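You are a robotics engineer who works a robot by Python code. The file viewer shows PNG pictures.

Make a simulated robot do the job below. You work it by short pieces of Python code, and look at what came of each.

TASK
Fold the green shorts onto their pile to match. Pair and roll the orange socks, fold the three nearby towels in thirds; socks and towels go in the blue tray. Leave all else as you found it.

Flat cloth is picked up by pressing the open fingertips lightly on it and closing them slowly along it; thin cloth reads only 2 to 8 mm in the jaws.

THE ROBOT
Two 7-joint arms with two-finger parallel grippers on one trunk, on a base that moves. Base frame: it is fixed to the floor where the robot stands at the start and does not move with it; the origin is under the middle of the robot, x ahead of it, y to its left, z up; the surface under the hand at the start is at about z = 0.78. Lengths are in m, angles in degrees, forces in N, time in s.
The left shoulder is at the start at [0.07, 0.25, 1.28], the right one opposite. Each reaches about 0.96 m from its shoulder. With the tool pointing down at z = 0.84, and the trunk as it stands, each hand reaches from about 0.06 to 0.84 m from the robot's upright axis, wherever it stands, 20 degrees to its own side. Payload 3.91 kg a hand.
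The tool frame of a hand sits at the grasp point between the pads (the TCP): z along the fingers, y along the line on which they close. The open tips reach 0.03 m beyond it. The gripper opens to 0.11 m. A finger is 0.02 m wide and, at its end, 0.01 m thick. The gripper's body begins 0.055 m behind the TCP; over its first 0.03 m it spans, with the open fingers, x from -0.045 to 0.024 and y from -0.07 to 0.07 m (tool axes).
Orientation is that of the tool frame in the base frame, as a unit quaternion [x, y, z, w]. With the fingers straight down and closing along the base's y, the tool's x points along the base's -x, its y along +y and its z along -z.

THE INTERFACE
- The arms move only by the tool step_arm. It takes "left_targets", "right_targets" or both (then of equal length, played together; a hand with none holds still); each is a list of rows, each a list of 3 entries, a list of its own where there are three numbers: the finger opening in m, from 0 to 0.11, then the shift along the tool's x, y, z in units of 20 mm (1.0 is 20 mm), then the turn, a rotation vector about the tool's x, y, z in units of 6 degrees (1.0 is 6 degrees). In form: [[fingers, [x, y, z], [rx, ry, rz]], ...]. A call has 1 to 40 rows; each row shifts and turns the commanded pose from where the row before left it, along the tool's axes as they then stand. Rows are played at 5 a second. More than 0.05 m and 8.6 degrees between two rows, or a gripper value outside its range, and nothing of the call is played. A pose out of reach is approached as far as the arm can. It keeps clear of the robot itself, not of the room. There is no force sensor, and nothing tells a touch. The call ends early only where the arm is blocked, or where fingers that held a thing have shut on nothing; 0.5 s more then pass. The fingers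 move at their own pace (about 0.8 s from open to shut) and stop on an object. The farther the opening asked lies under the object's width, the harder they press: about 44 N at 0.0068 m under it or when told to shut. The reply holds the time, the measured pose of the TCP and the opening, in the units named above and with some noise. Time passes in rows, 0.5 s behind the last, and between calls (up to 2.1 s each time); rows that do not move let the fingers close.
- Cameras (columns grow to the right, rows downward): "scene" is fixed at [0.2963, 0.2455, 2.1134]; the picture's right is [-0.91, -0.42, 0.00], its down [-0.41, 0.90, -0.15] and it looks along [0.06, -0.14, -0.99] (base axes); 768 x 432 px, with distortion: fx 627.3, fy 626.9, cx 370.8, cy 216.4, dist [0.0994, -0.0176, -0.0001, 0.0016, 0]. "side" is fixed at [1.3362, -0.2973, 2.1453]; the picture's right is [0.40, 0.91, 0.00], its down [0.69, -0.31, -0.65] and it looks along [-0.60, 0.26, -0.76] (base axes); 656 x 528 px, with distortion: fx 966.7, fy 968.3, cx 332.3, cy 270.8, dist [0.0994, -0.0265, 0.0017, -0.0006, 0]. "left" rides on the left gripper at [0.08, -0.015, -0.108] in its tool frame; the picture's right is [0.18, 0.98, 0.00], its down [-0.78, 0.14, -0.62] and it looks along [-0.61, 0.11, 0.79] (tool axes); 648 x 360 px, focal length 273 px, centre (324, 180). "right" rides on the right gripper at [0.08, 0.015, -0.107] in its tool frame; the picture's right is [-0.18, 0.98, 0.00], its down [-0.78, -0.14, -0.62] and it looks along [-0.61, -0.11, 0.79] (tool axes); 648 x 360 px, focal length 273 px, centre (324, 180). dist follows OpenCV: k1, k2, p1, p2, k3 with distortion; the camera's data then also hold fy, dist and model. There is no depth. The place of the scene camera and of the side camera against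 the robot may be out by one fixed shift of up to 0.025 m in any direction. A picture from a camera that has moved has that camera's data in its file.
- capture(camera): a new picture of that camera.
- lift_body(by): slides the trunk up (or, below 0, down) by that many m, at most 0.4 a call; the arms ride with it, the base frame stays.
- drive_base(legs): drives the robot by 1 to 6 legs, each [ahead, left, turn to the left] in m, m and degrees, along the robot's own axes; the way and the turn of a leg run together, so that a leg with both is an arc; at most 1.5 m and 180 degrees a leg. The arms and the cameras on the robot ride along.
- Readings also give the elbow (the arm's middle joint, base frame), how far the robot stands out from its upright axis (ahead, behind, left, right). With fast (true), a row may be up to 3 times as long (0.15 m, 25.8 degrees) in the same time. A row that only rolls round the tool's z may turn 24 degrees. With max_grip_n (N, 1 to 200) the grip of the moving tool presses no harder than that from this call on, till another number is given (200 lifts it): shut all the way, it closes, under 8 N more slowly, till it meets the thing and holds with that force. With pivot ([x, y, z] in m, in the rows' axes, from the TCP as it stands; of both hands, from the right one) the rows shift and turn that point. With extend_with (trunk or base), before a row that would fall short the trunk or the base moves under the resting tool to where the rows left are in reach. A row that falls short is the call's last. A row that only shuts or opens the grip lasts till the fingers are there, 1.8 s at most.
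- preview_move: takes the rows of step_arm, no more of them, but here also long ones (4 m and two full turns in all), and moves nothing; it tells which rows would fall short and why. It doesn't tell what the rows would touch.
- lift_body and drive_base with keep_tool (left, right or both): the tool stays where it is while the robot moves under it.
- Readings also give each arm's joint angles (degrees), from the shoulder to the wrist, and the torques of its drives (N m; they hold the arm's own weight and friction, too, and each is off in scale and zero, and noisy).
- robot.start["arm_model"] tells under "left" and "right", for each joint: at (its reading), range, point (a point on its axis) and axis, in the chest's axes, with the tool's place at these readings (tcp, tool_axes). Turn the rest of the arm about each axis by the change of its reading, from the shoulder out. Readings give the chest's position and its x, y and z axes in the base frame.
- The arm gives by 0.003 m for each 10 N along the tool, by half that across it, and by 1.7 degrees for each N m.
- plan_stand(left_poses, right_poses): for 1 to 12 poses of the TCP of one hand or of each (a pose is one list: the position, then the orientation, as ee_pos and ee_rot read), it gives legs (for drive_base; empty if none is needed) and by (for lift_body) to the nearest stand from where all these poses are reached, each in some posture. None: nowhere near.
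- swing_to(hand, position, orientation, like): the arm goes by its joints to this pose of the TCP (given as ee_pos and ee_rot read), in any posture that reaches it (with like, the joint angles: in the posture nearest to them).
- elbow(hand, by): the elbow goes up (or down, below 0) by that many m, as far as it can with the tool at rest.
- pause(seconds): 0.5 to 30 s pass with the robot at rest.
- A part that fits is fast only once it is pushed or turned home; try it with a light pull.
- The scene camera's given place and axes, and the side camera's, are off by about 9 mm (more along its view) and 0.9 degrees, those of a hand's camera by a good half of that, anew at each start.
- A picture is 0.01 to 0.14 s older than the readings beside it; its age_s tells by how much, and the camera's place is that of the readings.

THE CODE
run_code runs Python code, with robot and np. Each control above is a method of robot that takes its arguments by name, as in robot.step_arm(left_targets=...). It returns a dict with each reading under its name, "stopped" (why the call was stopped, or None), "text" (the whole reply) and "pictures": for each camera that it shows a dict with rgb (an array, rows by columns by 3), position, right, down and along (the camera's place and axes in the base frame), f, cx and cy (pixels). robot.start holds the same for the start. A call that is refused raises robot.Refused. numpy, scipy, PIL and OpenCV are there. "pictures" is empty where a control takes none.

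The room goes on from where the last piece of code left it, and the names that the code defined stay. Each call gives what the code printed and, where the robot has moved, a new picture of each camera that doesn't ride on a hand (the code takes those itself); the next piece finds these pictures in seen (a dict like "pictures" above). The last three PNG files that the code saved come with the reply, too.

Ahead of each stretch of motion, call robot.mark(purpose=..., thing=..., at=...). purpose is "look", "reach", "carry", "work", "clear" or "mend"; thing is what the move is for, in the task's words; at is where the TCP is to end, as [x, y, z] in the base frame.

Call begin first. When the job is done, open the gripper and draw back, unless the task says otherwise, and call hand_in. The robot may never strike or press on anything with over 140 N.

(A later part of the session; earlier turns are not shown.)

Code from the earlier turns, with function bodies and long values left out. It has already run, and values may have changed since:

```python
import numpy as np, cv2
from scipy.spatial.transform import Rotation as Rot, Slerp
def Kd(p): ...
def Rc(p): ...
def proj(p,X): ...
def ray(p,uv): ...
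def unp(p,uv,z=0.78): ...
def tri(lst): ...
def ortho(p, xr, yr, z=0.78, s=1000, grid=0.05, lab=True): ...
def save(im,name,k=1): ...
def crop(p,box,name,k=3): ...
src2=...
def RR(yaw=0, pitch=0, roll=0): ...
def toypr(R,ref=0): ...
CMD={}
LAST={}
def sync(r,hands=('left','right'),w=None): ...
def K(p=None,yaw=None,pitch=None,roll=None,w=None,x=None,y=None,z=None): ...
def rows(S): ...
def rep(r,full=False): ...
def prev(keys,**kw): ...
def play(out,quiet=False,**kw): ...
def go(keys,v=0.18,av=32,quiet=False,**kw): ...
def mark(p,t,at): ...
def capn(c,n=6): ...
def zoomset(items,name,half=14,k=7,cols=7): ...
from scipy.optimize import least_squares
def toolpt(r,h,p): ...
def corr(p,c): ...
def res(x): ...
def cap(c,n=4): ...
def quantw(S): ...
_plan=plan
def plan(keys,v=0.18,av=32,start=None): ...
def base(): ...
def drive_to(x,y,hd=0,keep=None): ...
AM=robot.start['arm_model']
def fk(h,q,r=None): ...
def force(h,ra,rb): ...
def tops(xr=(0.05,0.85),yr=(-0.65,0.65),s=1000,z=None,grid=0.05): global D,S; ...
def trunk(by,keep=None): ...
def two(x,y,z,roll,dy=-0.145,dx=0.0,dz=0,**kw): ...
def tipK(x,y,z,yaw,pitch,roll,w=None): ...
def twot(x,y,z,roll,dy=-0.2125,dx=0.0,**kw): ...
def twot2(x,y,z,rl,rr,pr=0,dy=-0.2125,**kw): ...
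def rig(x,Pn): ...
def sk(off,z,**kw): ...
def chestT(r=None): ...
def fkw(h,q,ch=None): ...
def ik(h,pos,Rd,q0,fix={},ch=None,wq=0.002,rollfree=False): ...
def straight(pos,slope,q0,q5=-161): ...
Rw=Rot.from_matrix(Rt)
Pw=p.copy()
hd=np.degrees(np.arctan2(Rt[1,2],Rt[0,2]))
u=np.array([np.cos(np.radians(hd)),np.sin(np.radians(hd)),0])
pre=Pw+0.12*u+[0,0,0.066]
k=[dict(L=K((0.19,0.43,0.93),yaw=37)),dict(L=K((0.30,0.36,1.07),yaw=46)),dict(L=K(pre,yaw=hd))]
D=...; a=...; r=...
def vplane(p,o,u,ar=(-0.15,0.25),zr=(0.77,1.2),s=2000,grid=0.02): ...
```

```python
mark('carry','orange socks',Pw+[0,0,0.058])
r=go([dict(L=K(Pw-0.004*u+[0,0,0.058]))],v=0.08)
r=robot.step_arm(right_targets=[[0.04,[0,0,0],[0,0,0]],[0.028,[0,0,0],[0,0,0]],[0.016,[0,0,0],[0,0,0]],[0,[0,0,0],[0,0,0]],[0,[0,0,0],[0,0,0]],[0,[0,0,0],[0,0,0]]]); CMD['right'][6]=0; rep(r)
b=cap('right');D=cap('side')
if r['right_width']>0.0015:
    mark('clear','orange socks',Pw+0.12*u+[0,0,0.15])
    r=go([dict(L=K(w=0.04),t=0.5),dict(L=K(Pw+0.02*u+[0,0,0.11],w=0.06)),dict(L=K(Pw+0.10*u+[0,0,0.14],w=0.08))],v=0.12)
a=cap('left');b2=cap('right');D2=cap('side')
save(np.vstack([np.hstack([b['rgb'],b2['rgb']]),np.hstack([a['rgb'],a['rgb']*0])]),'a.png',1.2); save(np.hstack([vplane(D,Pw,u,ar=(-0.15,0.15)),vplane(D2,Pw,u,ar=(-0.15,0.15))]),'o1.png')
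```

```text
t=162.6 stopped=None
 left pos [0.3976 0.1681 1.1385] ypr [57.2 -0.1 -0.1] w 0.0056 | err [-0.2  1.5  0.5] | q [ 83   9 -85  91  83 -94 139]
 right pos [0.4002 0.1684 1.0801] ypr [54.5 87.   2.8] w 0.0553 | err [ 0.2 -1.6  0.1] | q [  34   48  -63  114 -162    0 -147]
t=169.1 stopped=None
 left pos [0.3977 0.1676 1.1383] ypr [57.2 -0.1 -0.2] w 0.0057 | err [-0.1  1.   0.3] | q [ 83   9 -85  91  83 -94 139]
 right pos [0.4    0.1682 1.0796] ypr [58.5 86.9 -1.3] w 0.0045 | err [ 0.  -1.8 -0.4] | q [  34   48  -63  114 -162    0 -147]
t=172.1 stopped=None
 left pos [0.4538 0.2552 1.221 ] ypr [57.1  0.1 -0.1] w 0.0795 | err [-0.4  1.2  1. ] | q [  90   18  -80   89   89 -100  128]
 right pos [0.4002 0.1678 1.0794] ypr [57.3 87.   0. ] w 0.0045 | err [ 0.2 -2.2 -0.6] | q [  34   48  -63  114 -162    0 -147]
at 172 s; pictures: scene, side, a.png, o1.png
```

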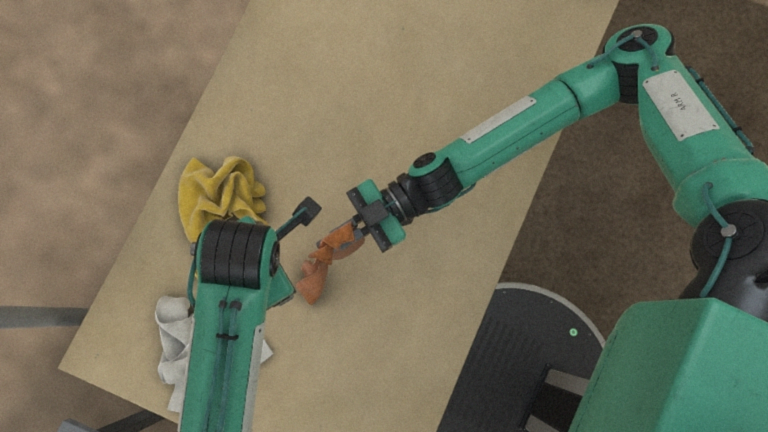

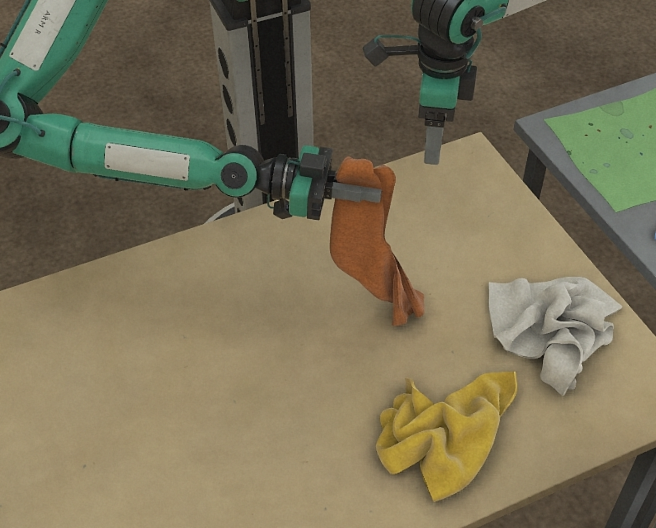

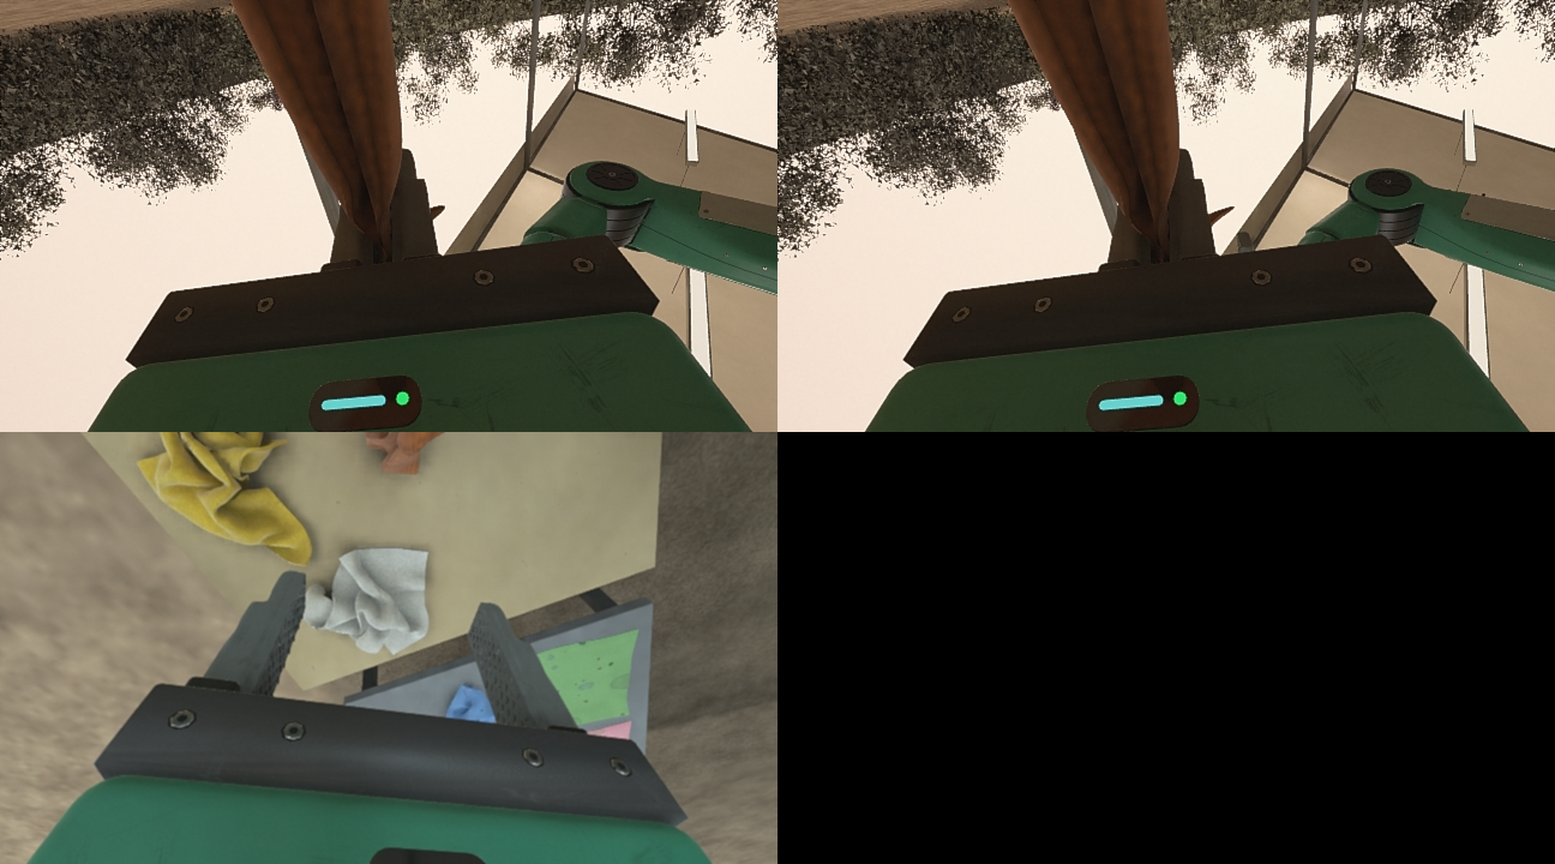

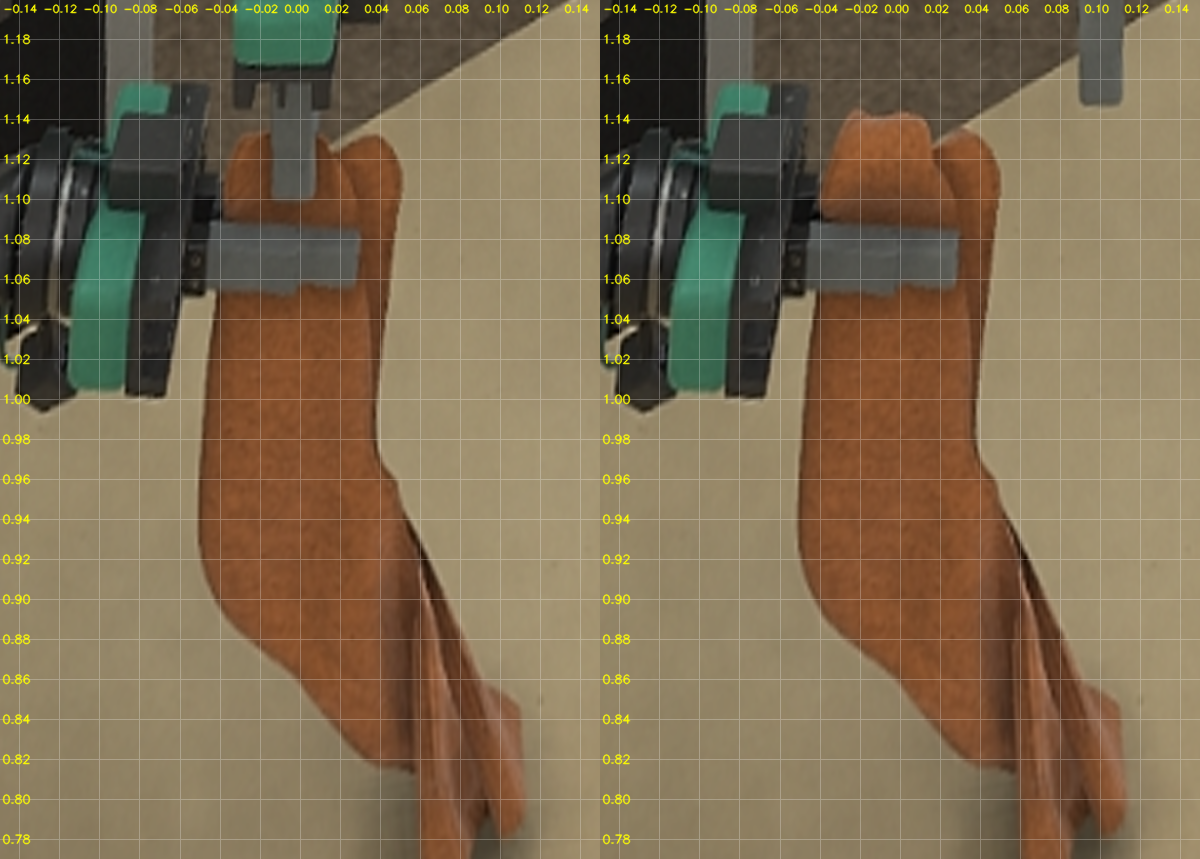

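```python
q=np.array(LAST['right_joint angles']); dq=160-q[4]
R2w=Rw*Rot.from_euler('z',dq,degrees=True); q2=q.copy(); q2[4]=160
mark('work','orange socks',Pw)
r=robot.swing_to(hand='right',position=[float(x) for x in Pw],orientation=[float(x) for x in R2w.as_quat()],like=[float(x) for x in q2])
LAST.update(r); print(r['time'],r['stopped'],r['right_joint angles'],r['right_ee_pos'],r['right_width'])
a=cap('left');b=cap('right');D=cap('side');S=cap('scene')
save(np.hstack([b['rgb'],a['rgb']]),'a.png',1.2); save(vplane(D,Pw,u,ar=(-0.15,0.15)),'o1.png'); crop(S,(270,170,420,330),'b.png',6)
```

```text
180.1 None [34.4, 48.0, -63.5, 114.0, 1.2, -0.4, 11.7] [0.4002, 0.17, 1.0804] 0.0043
at 180 s; pictures: scene, side, a.png, o1.png, b.png
```

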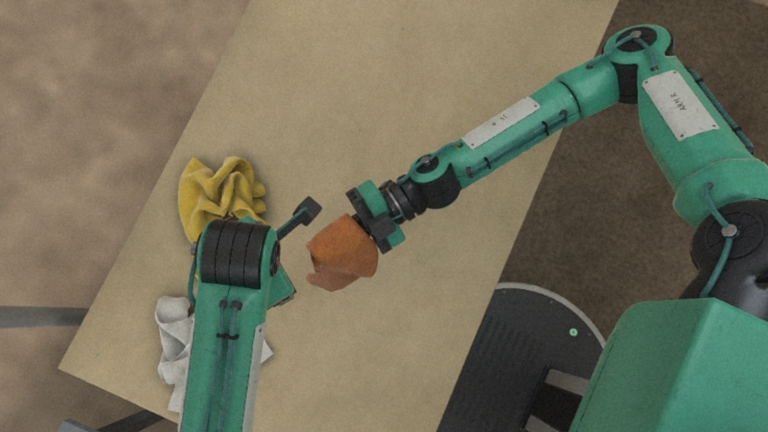

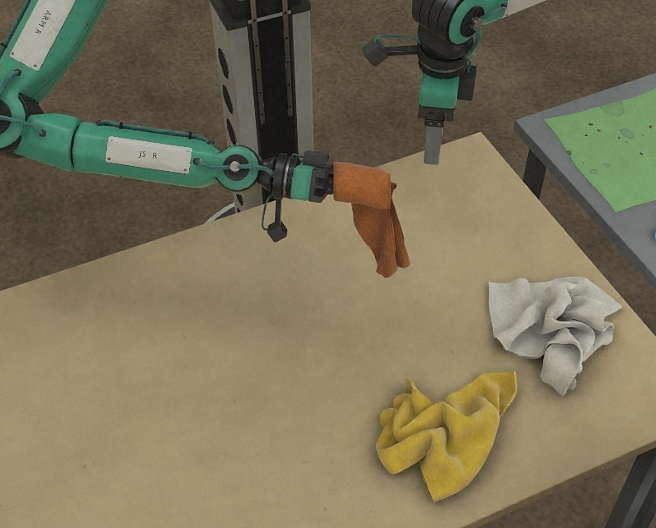

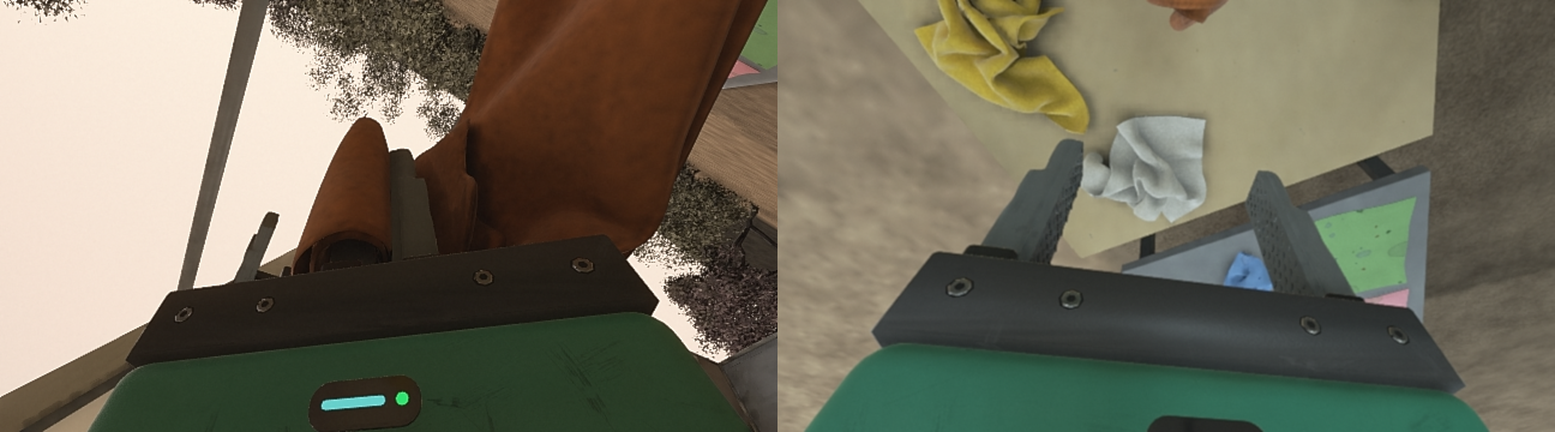

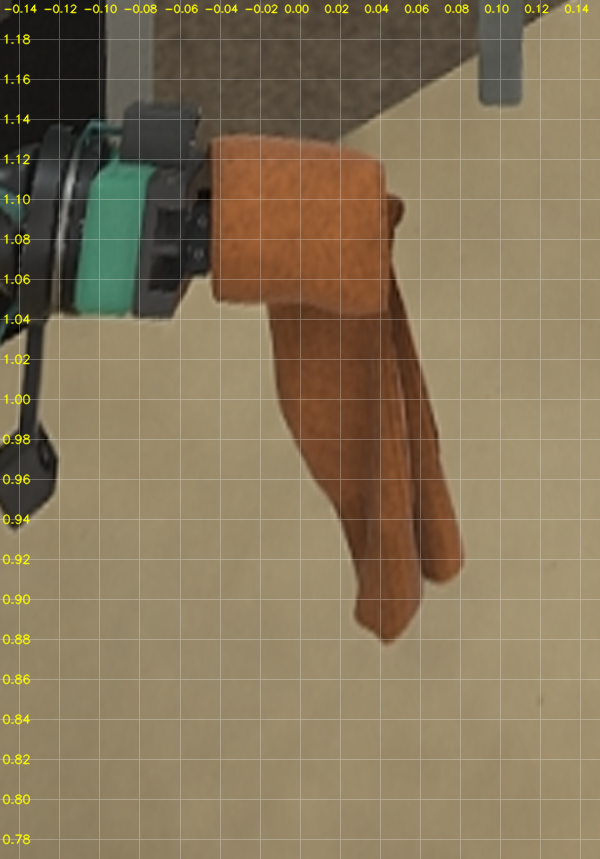

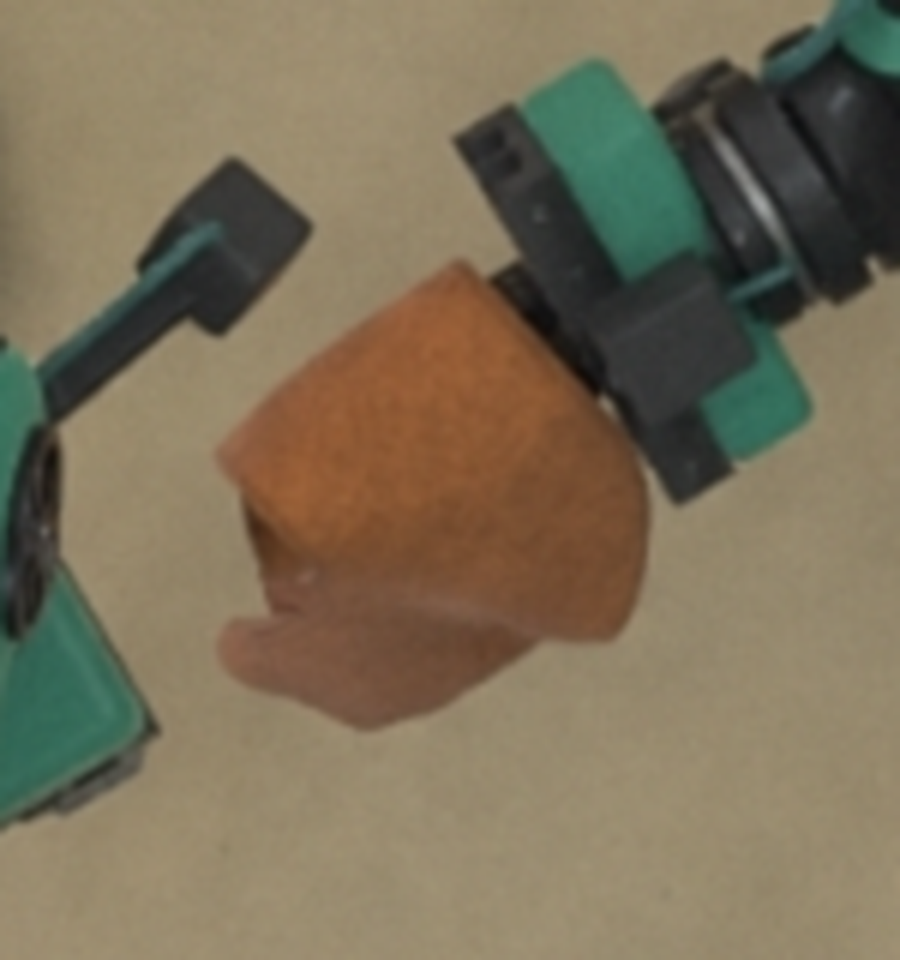

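```python
src3=src2[src2.index('def plan('):src2.index('def rows(')].replace('def plan(keys,v=0.18,av=32,start=None)','def _plan(keys,v=0.18,av=32,start=None,lim=(0.0485,8.4))').replace('>0.0485','>lim[0]').replace('>8.4','>lim[1]')
exec(src3)
def plan(keys,v=0.18,av=32,start=None,fast=False):
    return {h:quantw(S_) for h,S_ in _plan(keys,v=v,av=av,start=start,lim=(0.14,24) if fast else (0.0485,8.4)).items()}
def go(keys,v=0.18,av=32,quiet=False,fast=False,**kw):
    out=plan(keys,v=v,av=av,fast=fast)
    if fast: kw['fast']=True
    return play(out,quiet=quiet,**kw)
def straight4(pos,slope,q0):
    def f(x):
        q=np.r_[x[:4],0,0,0]; p,Rt,_,_=fkw('right',q)
        return np.r_[(p-pos)*100,(Rt[2,2]-np.sin(np.radians(slope)))*30]
    s=least_squares(f,np.array(q0[:4],float)); return s.x
q4=straight4(np.array([0.40,0.17,1.17]),18,LAST['right_joint angles']); qn=np.r_[q4,56,0,62]
p,Rt,ax,pt=fkw('right',qn); print(qn.round(1),p,Rt[:,2],Rt[:,0],'elbow',pt[3])
p0,Rt0,_,_=fkw('right',LAST['right_joint angles']); print(Rt0[:,0])
k=[dict(L=K((0.50,0.33,1.25),yaw=-123,pitch=20,w=0.09))]
r=prev(k,av=70,fast=True)
```

```text
[ 13.3  31.1 -35.6 118.7  56.    0.   62. ] [0.40015046 0.16987329 1.16995278] [0.66753921 0.67742718 0.30899425] [-0.68232824  0.72266268 -0.11031909] elbow [ 0.01466336 -0.2050191   1.01245203]
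[ 0.50071475 -0.36706141 -0.78397461]
rows 13 step 1 every row is in reach
at 183 s; pictures: scene, side
```

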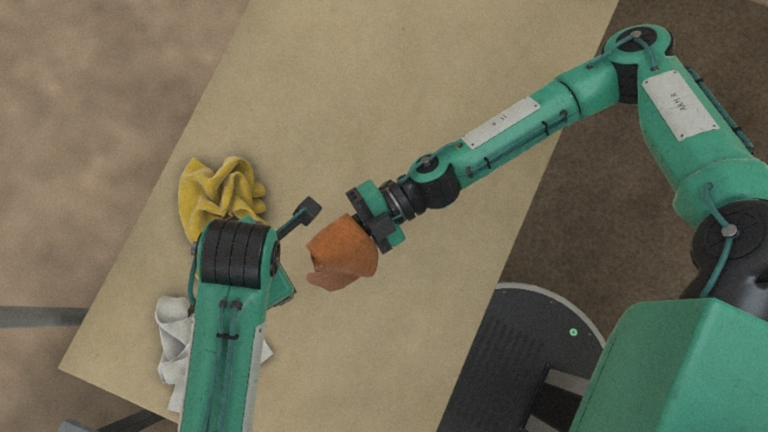

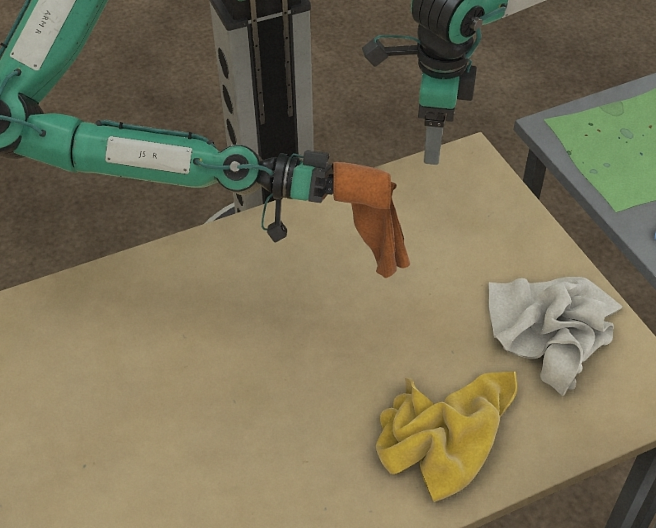

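```python
k=[dict(L=K((0.50,0.27,1.27),yaw=-135,pitch=15,w=0.09))]
r=prev(k,av=70,fast=True)
if 'every row' in r['text']:
    mark('reach','orange socks',(0.50,0.27,1.27))
    r=go(k,av=70,fast=True)
    def swingq(q):
        p,Rt,ax,pt=fkw('right',q)
        r=robot.swing_to(hand='right',position=[float(x) for x in p],orientation=[float(x) for x in Rot.from_matrix(Rt).as_quat()],like=[float(x) for x in q])
        LAST.update(r); print(r['time'],r['stopped'],r['right_joint angles'],r['right_ee_pos'],r['right_width']); return r
    mark('work','orange socks',(0.40,0.17,1.17))
    r=swingq(qn)
    def rollviews():
        global a,b,D,S,Pn,un
        a=cap('left');b=cap('right');D=cap('side');S=cap('scene')
        Pn=np.array(LAST['right_ee_pos']); zz=Rot.from_quat(LAST['right_ee_rot']).apply([0,0,1]); un=np.r_[zz[:2]/np.linalg.norm(zz[:2]),0]
        save(np.hstack([b['rgb'],a['rgb']]),'a.png',1.2); save(vplane(D,Pn,un,ar=(-0.15,0.15),zr=(Pn[2]-0.25,Pn[2]+0.12)),'o1.png')
        uv=proj(S,Pn)[0].astype(int); crop(S,(uv[0]-75,uv[1]-75,uv[0]+75,uv[1]+75),'b.png',5)
    rollviews()
```

```text
rows 13 step 1 every row is in reach
t=187.8 stopped=None
 left pos [0.4988 0.2714 1.271 ] ypr [-135.   15.   -0.] w 0.0895 | err [-1.2  1.4  1. ] | q [  90   17  -73   74  100 -103  -75]
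 right pos [0.4003 0.1701 1.0802] ypr [143.5  51.7 -85.1] w 0.0043 | err [0.3 0.1 0.2] | q [ 34  48 -63 114   2   0  10]
190.7 None [65.1, 48.8, -100.7, 119.4, 102.6, 45.6, 40.2] [0.4007, 0.1698, 1.1716] 0.0043
at 191 s; pictures: scene, side, a.png, o1.png, b.png
```

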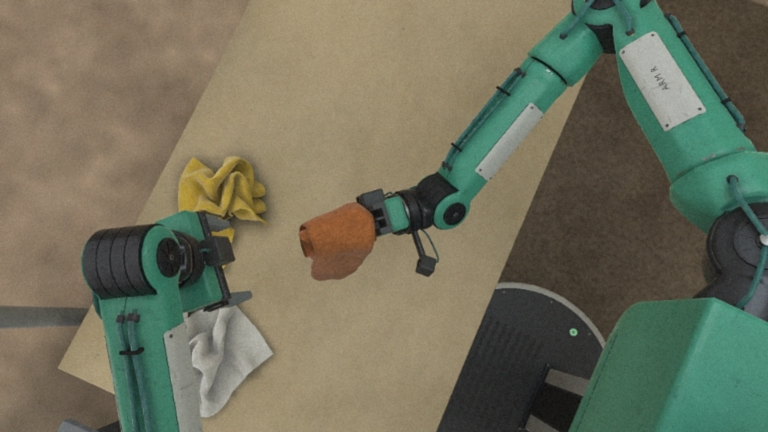

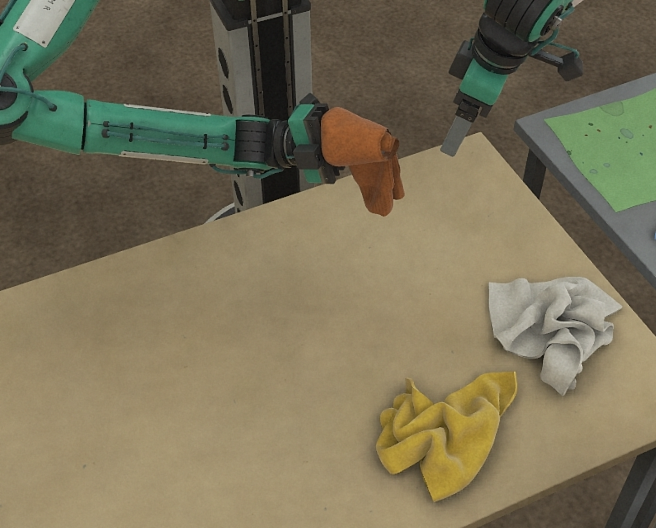

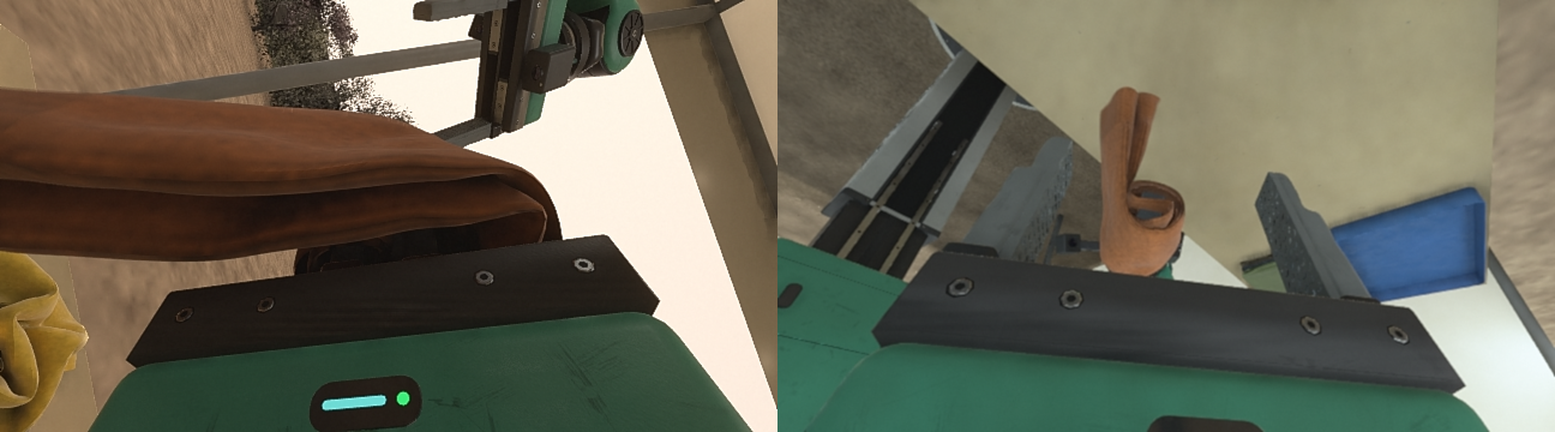

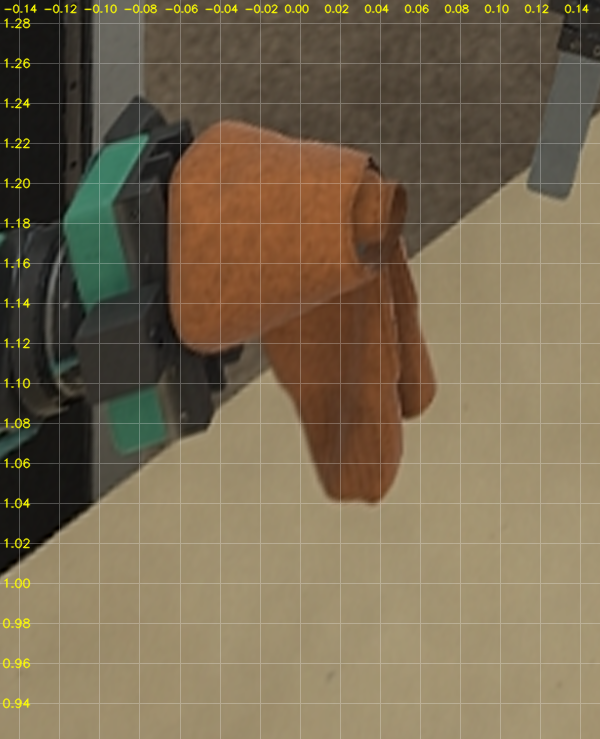

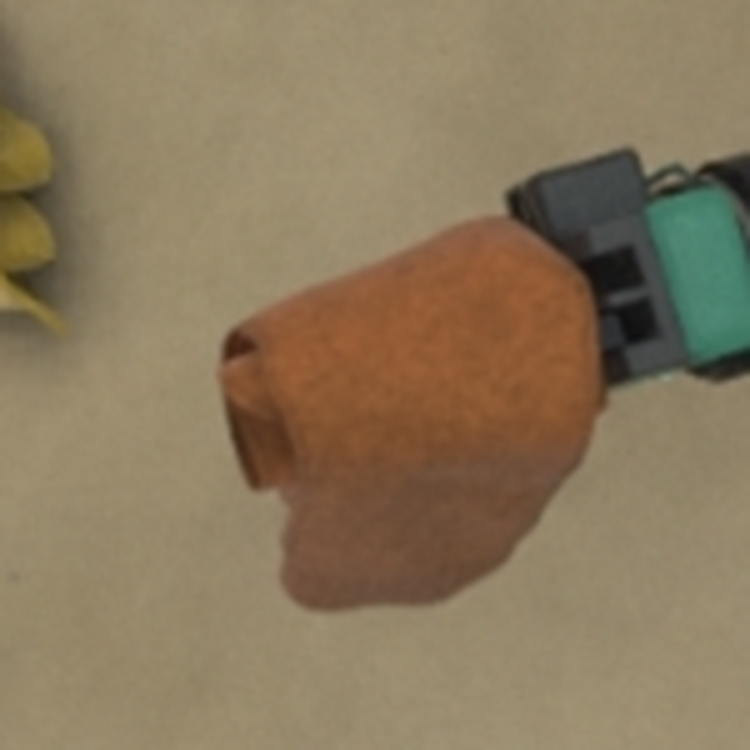

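```python
r=robot.preview_move(right_targets=[[0,[0,0,0],[0,0,2.0]]]*24); print(r['text'])
crop(a,(230,50,380,240),'c.png',5)
```

```text
right hand would fall short: row 19, 20, 21, 22, 23, 24 (row 19: joint 5, 7 at its end (1 is at the shoulder); short by 0.002 m and 9.0 degrees; another posture of the arm reaches the last pose; with extend_with the robot looks for a place from which the rows are in reach)
at 193 s; pictures: scene, side, c.png
```

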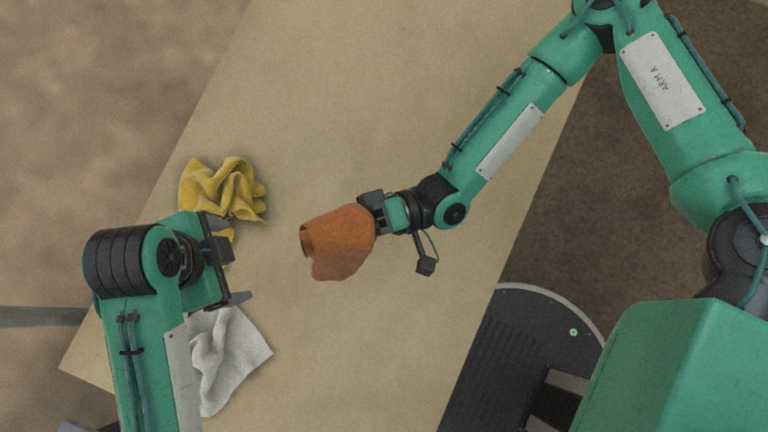

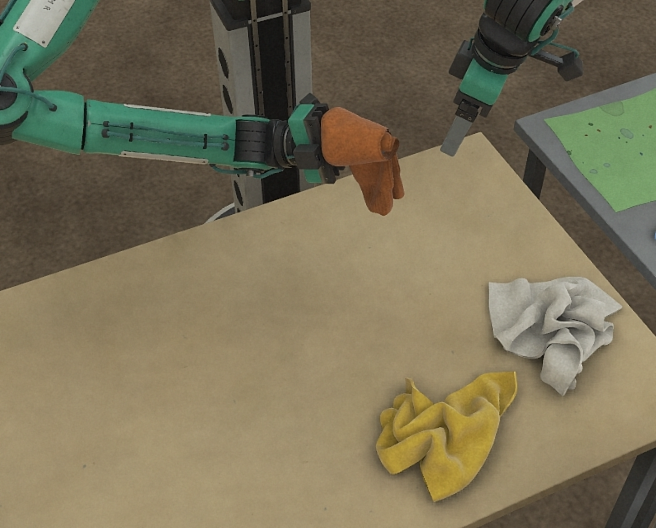

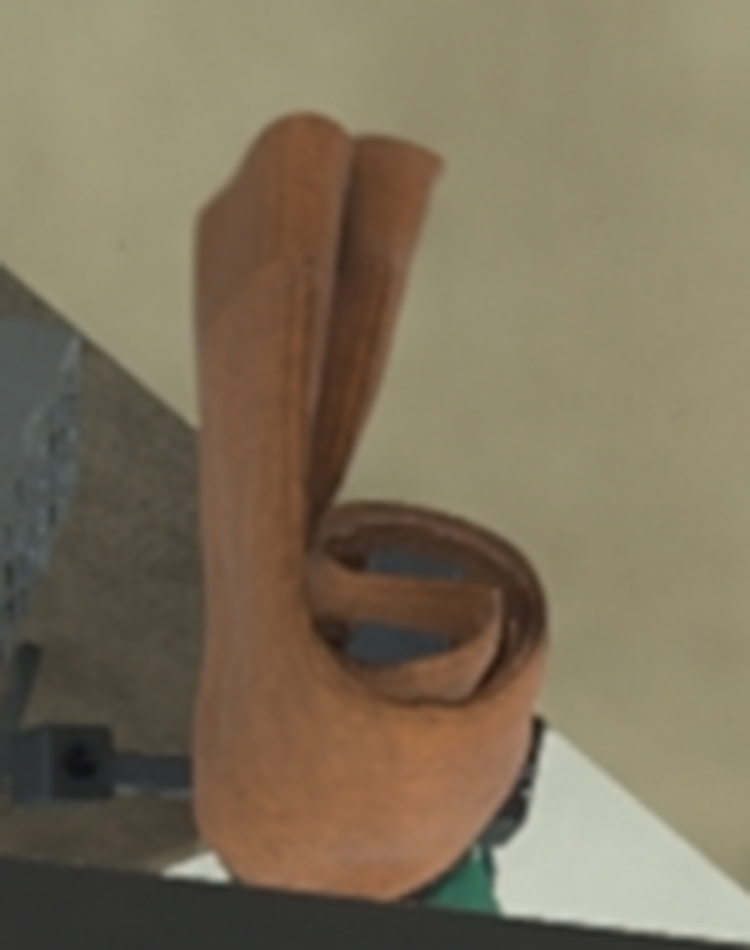

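```python
mark('work','orange socks',(0.40,0.17,1.17))
r=robot.step_arm(right_targets=[[0,[0,0,0],[0,0,2.0]]]*17); LAST.update(r)
print(r['time'],r['stopped'],r['right_joint angles'],r['right_ee_pos'],r['right_width'],r['right_elbow'])
rollviews(); crop(a,(230,50,380,240),'a.png',5)
```

```text
197.2 None [13.2, 31.6, -35.5, 119.4, 149.0, 0.3, 173.2] [0.4005, 0.1701, 1.1713] 0.0043 [0.0132, -0.2058, 1.0149]
at 198 s; pictures: scene, side, o1.png, b.png, a.png
```

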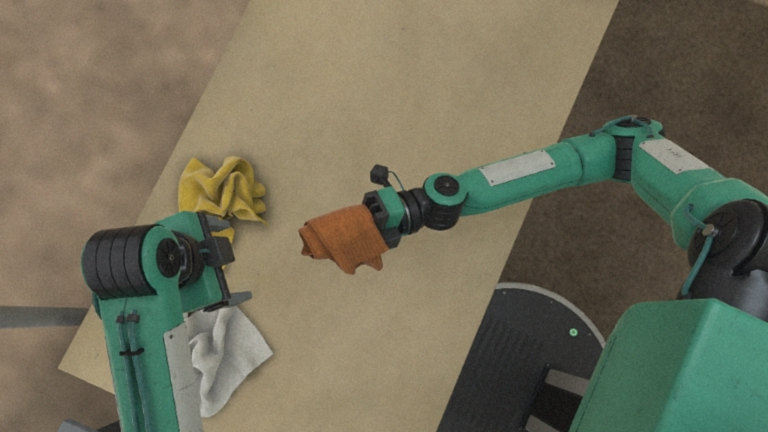

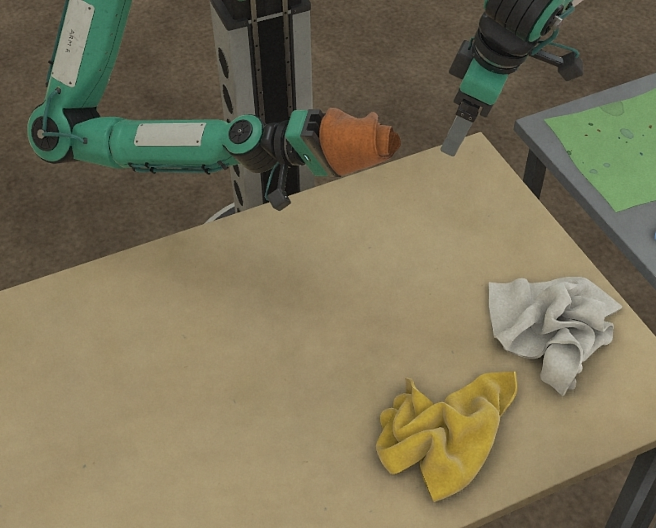

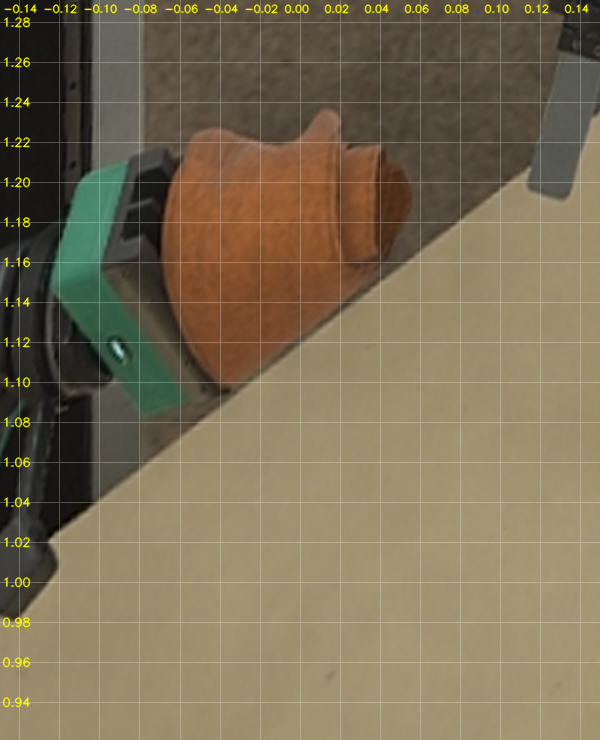

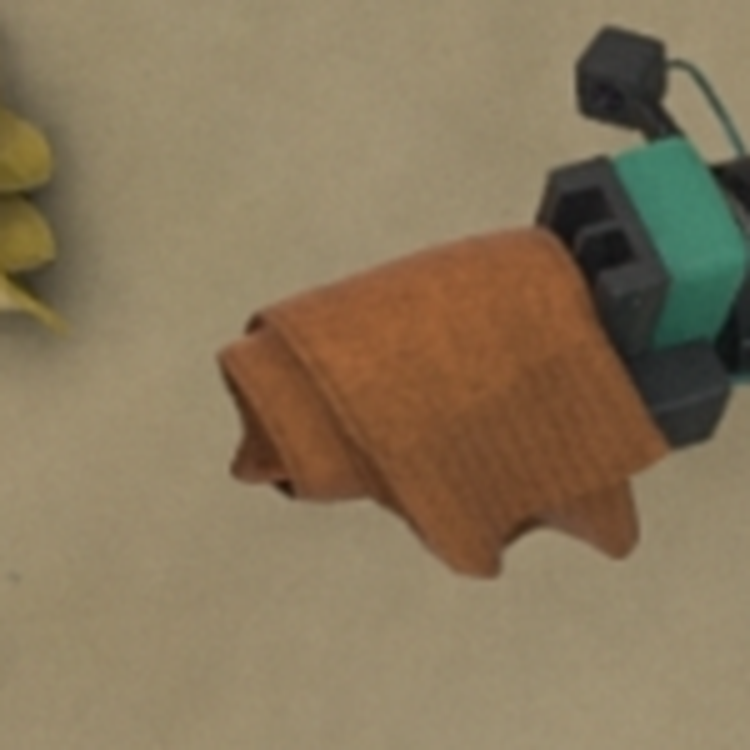

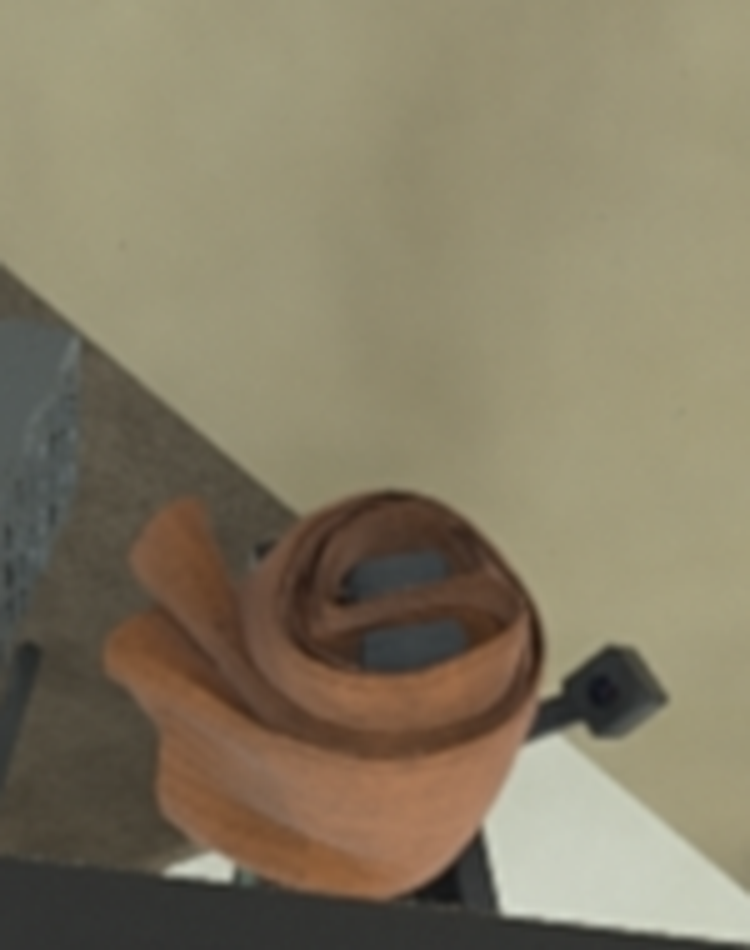

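```python
_RR0=RR
def RR(yaw=0,pitch=0,roll=0):
    if pitch>500: return _RR0(yaw,pitch-1000,0)*Rot.from_euler('z',roll,degrees=True)
    return _RR0(yaw,pitch,roll)
def tozyz(R):
    z=R.apply([0,0,1]); yaw=np.degrees(np.arctan2(z[1],z[0])); pitch=np.degrees(np.arccos(-z[2]))
    ph=np.degrees((_RR0(yaw,pitch,0).inv()*R).as_rotvec()[2]); return np.array([yaw,pitch+1000,ph])
mark('carry','orange socks',(0.5,-0.58,1.17))
r=drive_to(-0.05,-0.50)
CMD['right']=np.r_[r['right_ee_pos'],tozyz(Rot.from_quat(r['right_ee_rot'])),0]; print(CMD['right'])
a=cap('left'); save(a['rgb'],'a.png',2)
save(ortho(a,(0.4,0.9),(-1.1,-0.45),z=0.83,s=1400),'o1.png')
```

```text
base [-0.0494, -0.5004, -1.1] chest [-0.0437, -0.5036, 1.3485] out [0.74, 0.29, 0.43, 0.53]
t=220.8 stopped=None
 left pos [ 0.5988 -0.4842  1.2711] ypr [-135.5   15.     0. ] w 0.0895 | err [0. 0. 0.] | q [  90   17  -73   73  100 -103  -75]
 right pos [ 0.4984 -0.5845  1.1713] ypr [ 140.3   16.3 -108.8] w 0.0043 | err [0. 0. 0.] | q [ 13  32 -35 119 149   0 173]
[ 4.98400000e-01 -5.84500000e-01  1.17130000e+00  4.48332674e+01
  1.10801076e+03 -7.28714043e+01  0.00000000e+00]
at 221 s; pictures: scene, side, a.png, o1.png
```

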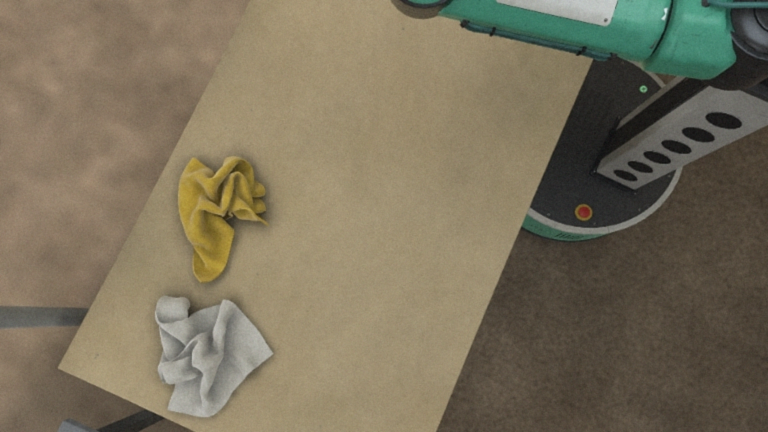

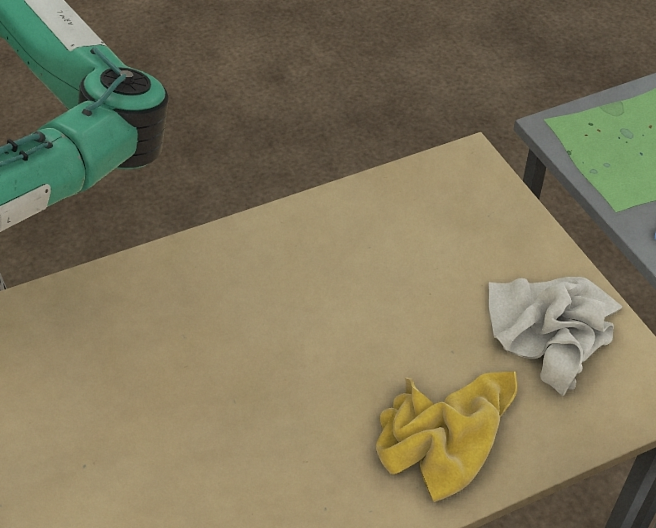

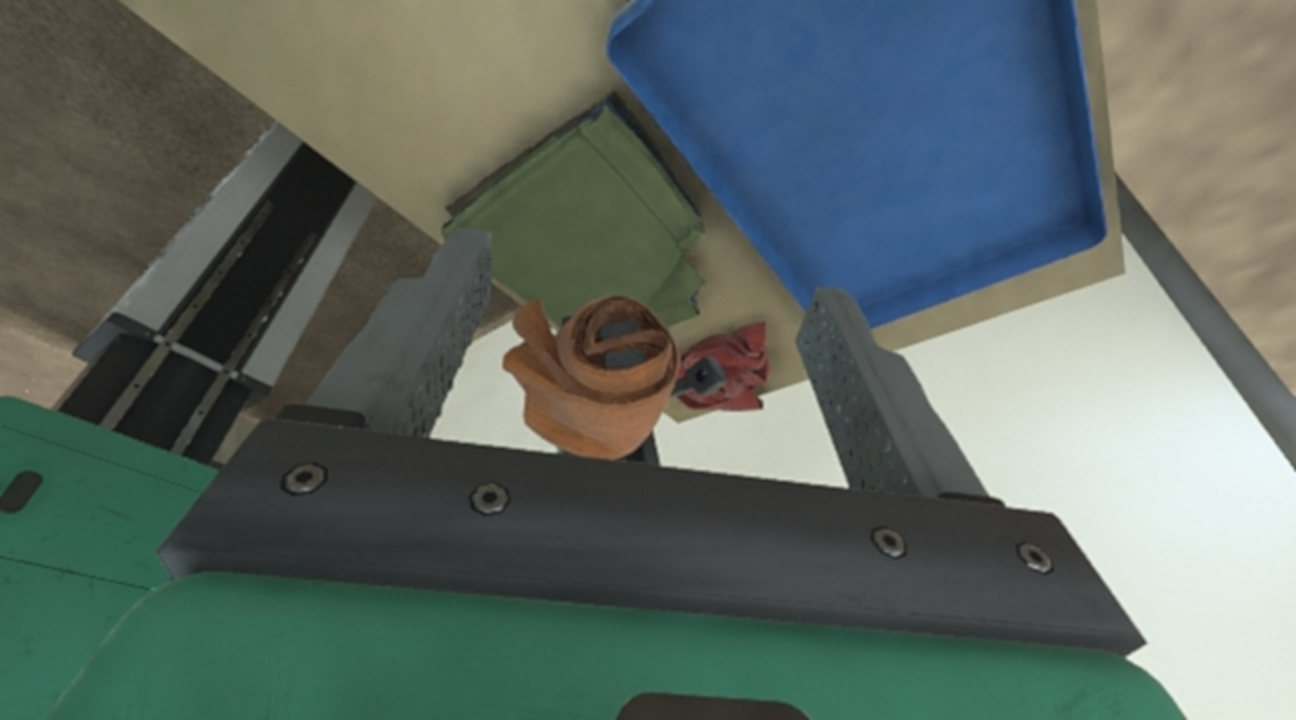

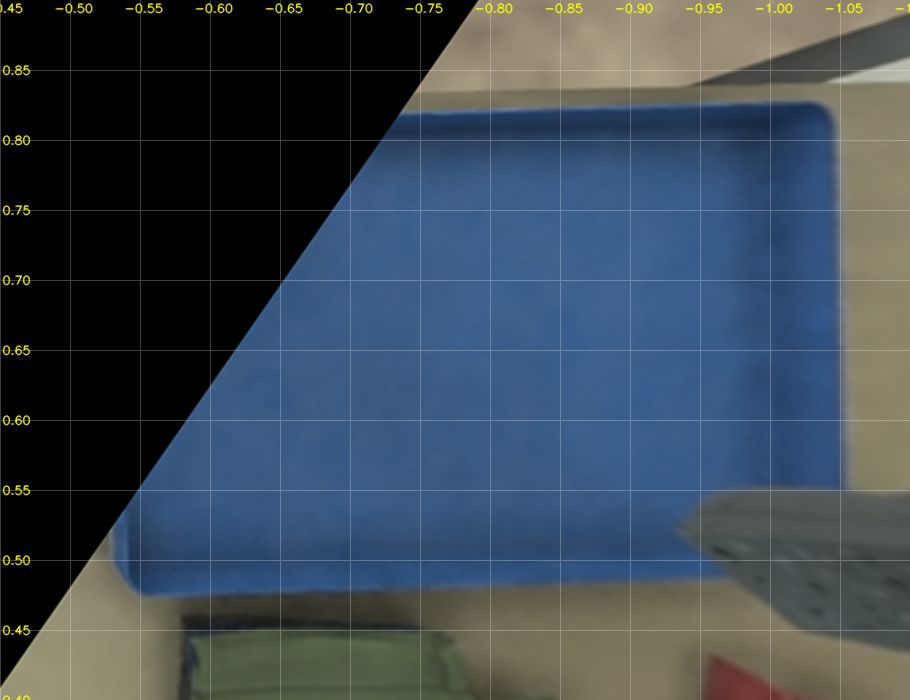

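```python
mark('carry','orange socks',(0.63,-0.65,0.89))
r=trunk(-0.10)
CMD['right']=np.r_[r['right_ee_pos'],tozyz(Rot.from_quat(r['right_ee_rot'])),0]
k1=[dict(R=K((0.645,-0.655,0.89),yaw=47,pitch=1064,roll=-98),L=K((0.67,-0.53,0.95),yaw=-105,pitch=15,roll=0,w=0.03))]
k2=[dict(R=K((0.645,-0.655,0.845),pitch=1062,roll=-118)),dict(R=K((0.618,-0.63,0.827),roll=-160))]
k3=[dict(L=K((0.652,-0.585,0.815),yaw=-105,pitch=25,w=0))]
r=prev(k1+k2+k3,v=0.15)
```

```text
chest [-0.0442, -0.5029, 1.2489]
t=222.6 stopped=None
 left pos [ 0.5983 -0.4838  1.1719] ypr [-135.5   15.     0. ] w 0.0895 | err [0. 0. 0.] | q [  90   17  -73   73  100 -103  -75]
 right pos [ 0.4979 -0.5839  1.0718] ypr [ 140.2   16.2 -108.8] w 0.0043 | err [0. 0. 0.] | q [ 13  32 -35 119 150   0 172]
rows 24 step 1 right hand would fall short: row 6 (row 6: joint 5, 7 at its end (1 is at the shoulder); short by 0.012 m and 3.0 degrees; another posture of the arm reaches the last pose; with extend_with the robot looks for a place from which the rows are in reach)
at 223 s; pictures: scene, side
```

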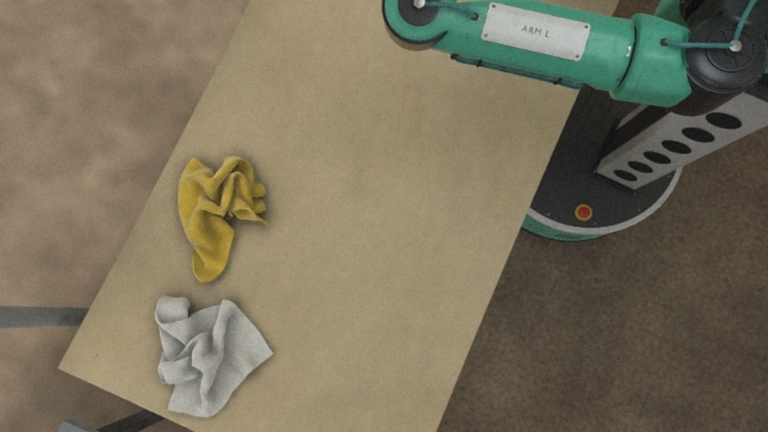

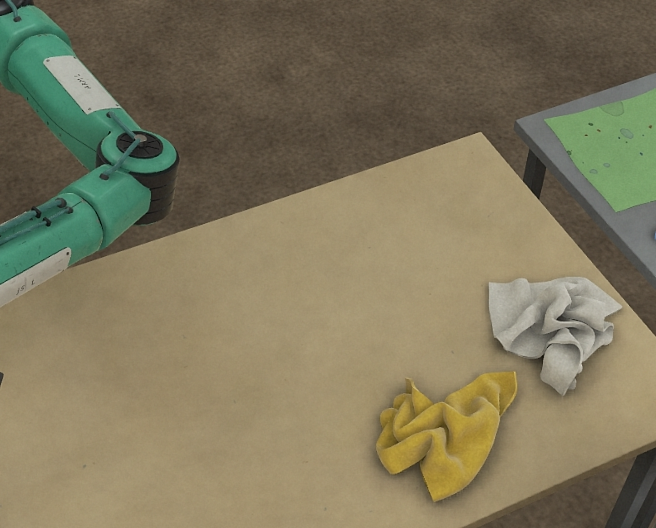

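```python
def simarm(h,Sx,q0=None,ch=None,every=2):
    q=np.array(q0 if q0 is not None else LAST[h+'_joint angles'],float); lo=np.array(AM[h]['range'])[:,0];hi=np.array(AM[h]['range'])[:,1]
    for i,s_ in enumerate(Sx):
        q,e1,e2=ik(h,s_[:3],RR(*s_[3:6]),np.clip(q,lo+.2,hi-.2),ch=ch)
        if i%every==0 or i==len(Sx)-1: print(i,q.round().astype(int),'elbow',fkw(h,q,ch)[3][3].round(2),'err %.3f %.1f'%(e1,e2))
    return q
k1=[dict(R=K((0.55,-0.61,1.01),yaw=46,pitch=1094,roll=-95),L=K((0.625,-0.495,1.10),yaw=-125,w=0.07)),dict(R=K((0.645,-0.655,0.89),yaw=47,pitch=1064,roll=-110),L=K((0.67,-0.53,0.95),yaw=-105,pitch=15,roll=0,w=0.03))]
k2=[dict(R=K((0.645,-0.655,0.845),pitch=1062,roll=-122)),dict(R=K((0.618,-0.63,0.827),roll=-160))]
r=prev(k1+k2+k3,v=0.15)
simarm('right',plan(k1+k2,v=0.15)['right'])
```

```text
rows 23 step 1 every row is in reach
0 [ 14  31 -36 119 150   0 172] elbow [ 0.11 -0.95  0.91] err 0.000 0.0
2 [ 17  35 -39 116 148   1 170] elbow [ 0.12 -0.98  0.93] err 0.000 0.0
4 [ 26  41 -49 111 146   3 166] elbow [ 0.16 -1.01  0.98] err 0.000 0.0
6 [ 43  47 -67 104 151   5 166] elbow [ 0.21 -1.04  1.04] err 0.000 0.0
8 [ 64  46 -92  95 159   4 168] elbow [ 0.27 -1.04  1.12] err 0.000 0.0
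10 [  70   42 -103   87  159    2  166] elbow [ 0.3  -1.02  1.14] err 0.000 0.0
12 [  66   40 -101   83  151    1  159] elbow [ 0.3  -1.    1.11] err 0.000 0.0
14 [  65   40 -101   83  143    2  151] elbow [ 0.3  -1.    1.11] err 0.000 0.0
16 [  66   39 -105   85  137    5  144] elbow [ 0.3  -1.    1.11] err 0.000 0.0
18 [  67   38 -107   86  134    8  141] elbow [ 0.31 -1.    1.12] err 0.000 0.0
at 223 s; pictures: scene, side
```

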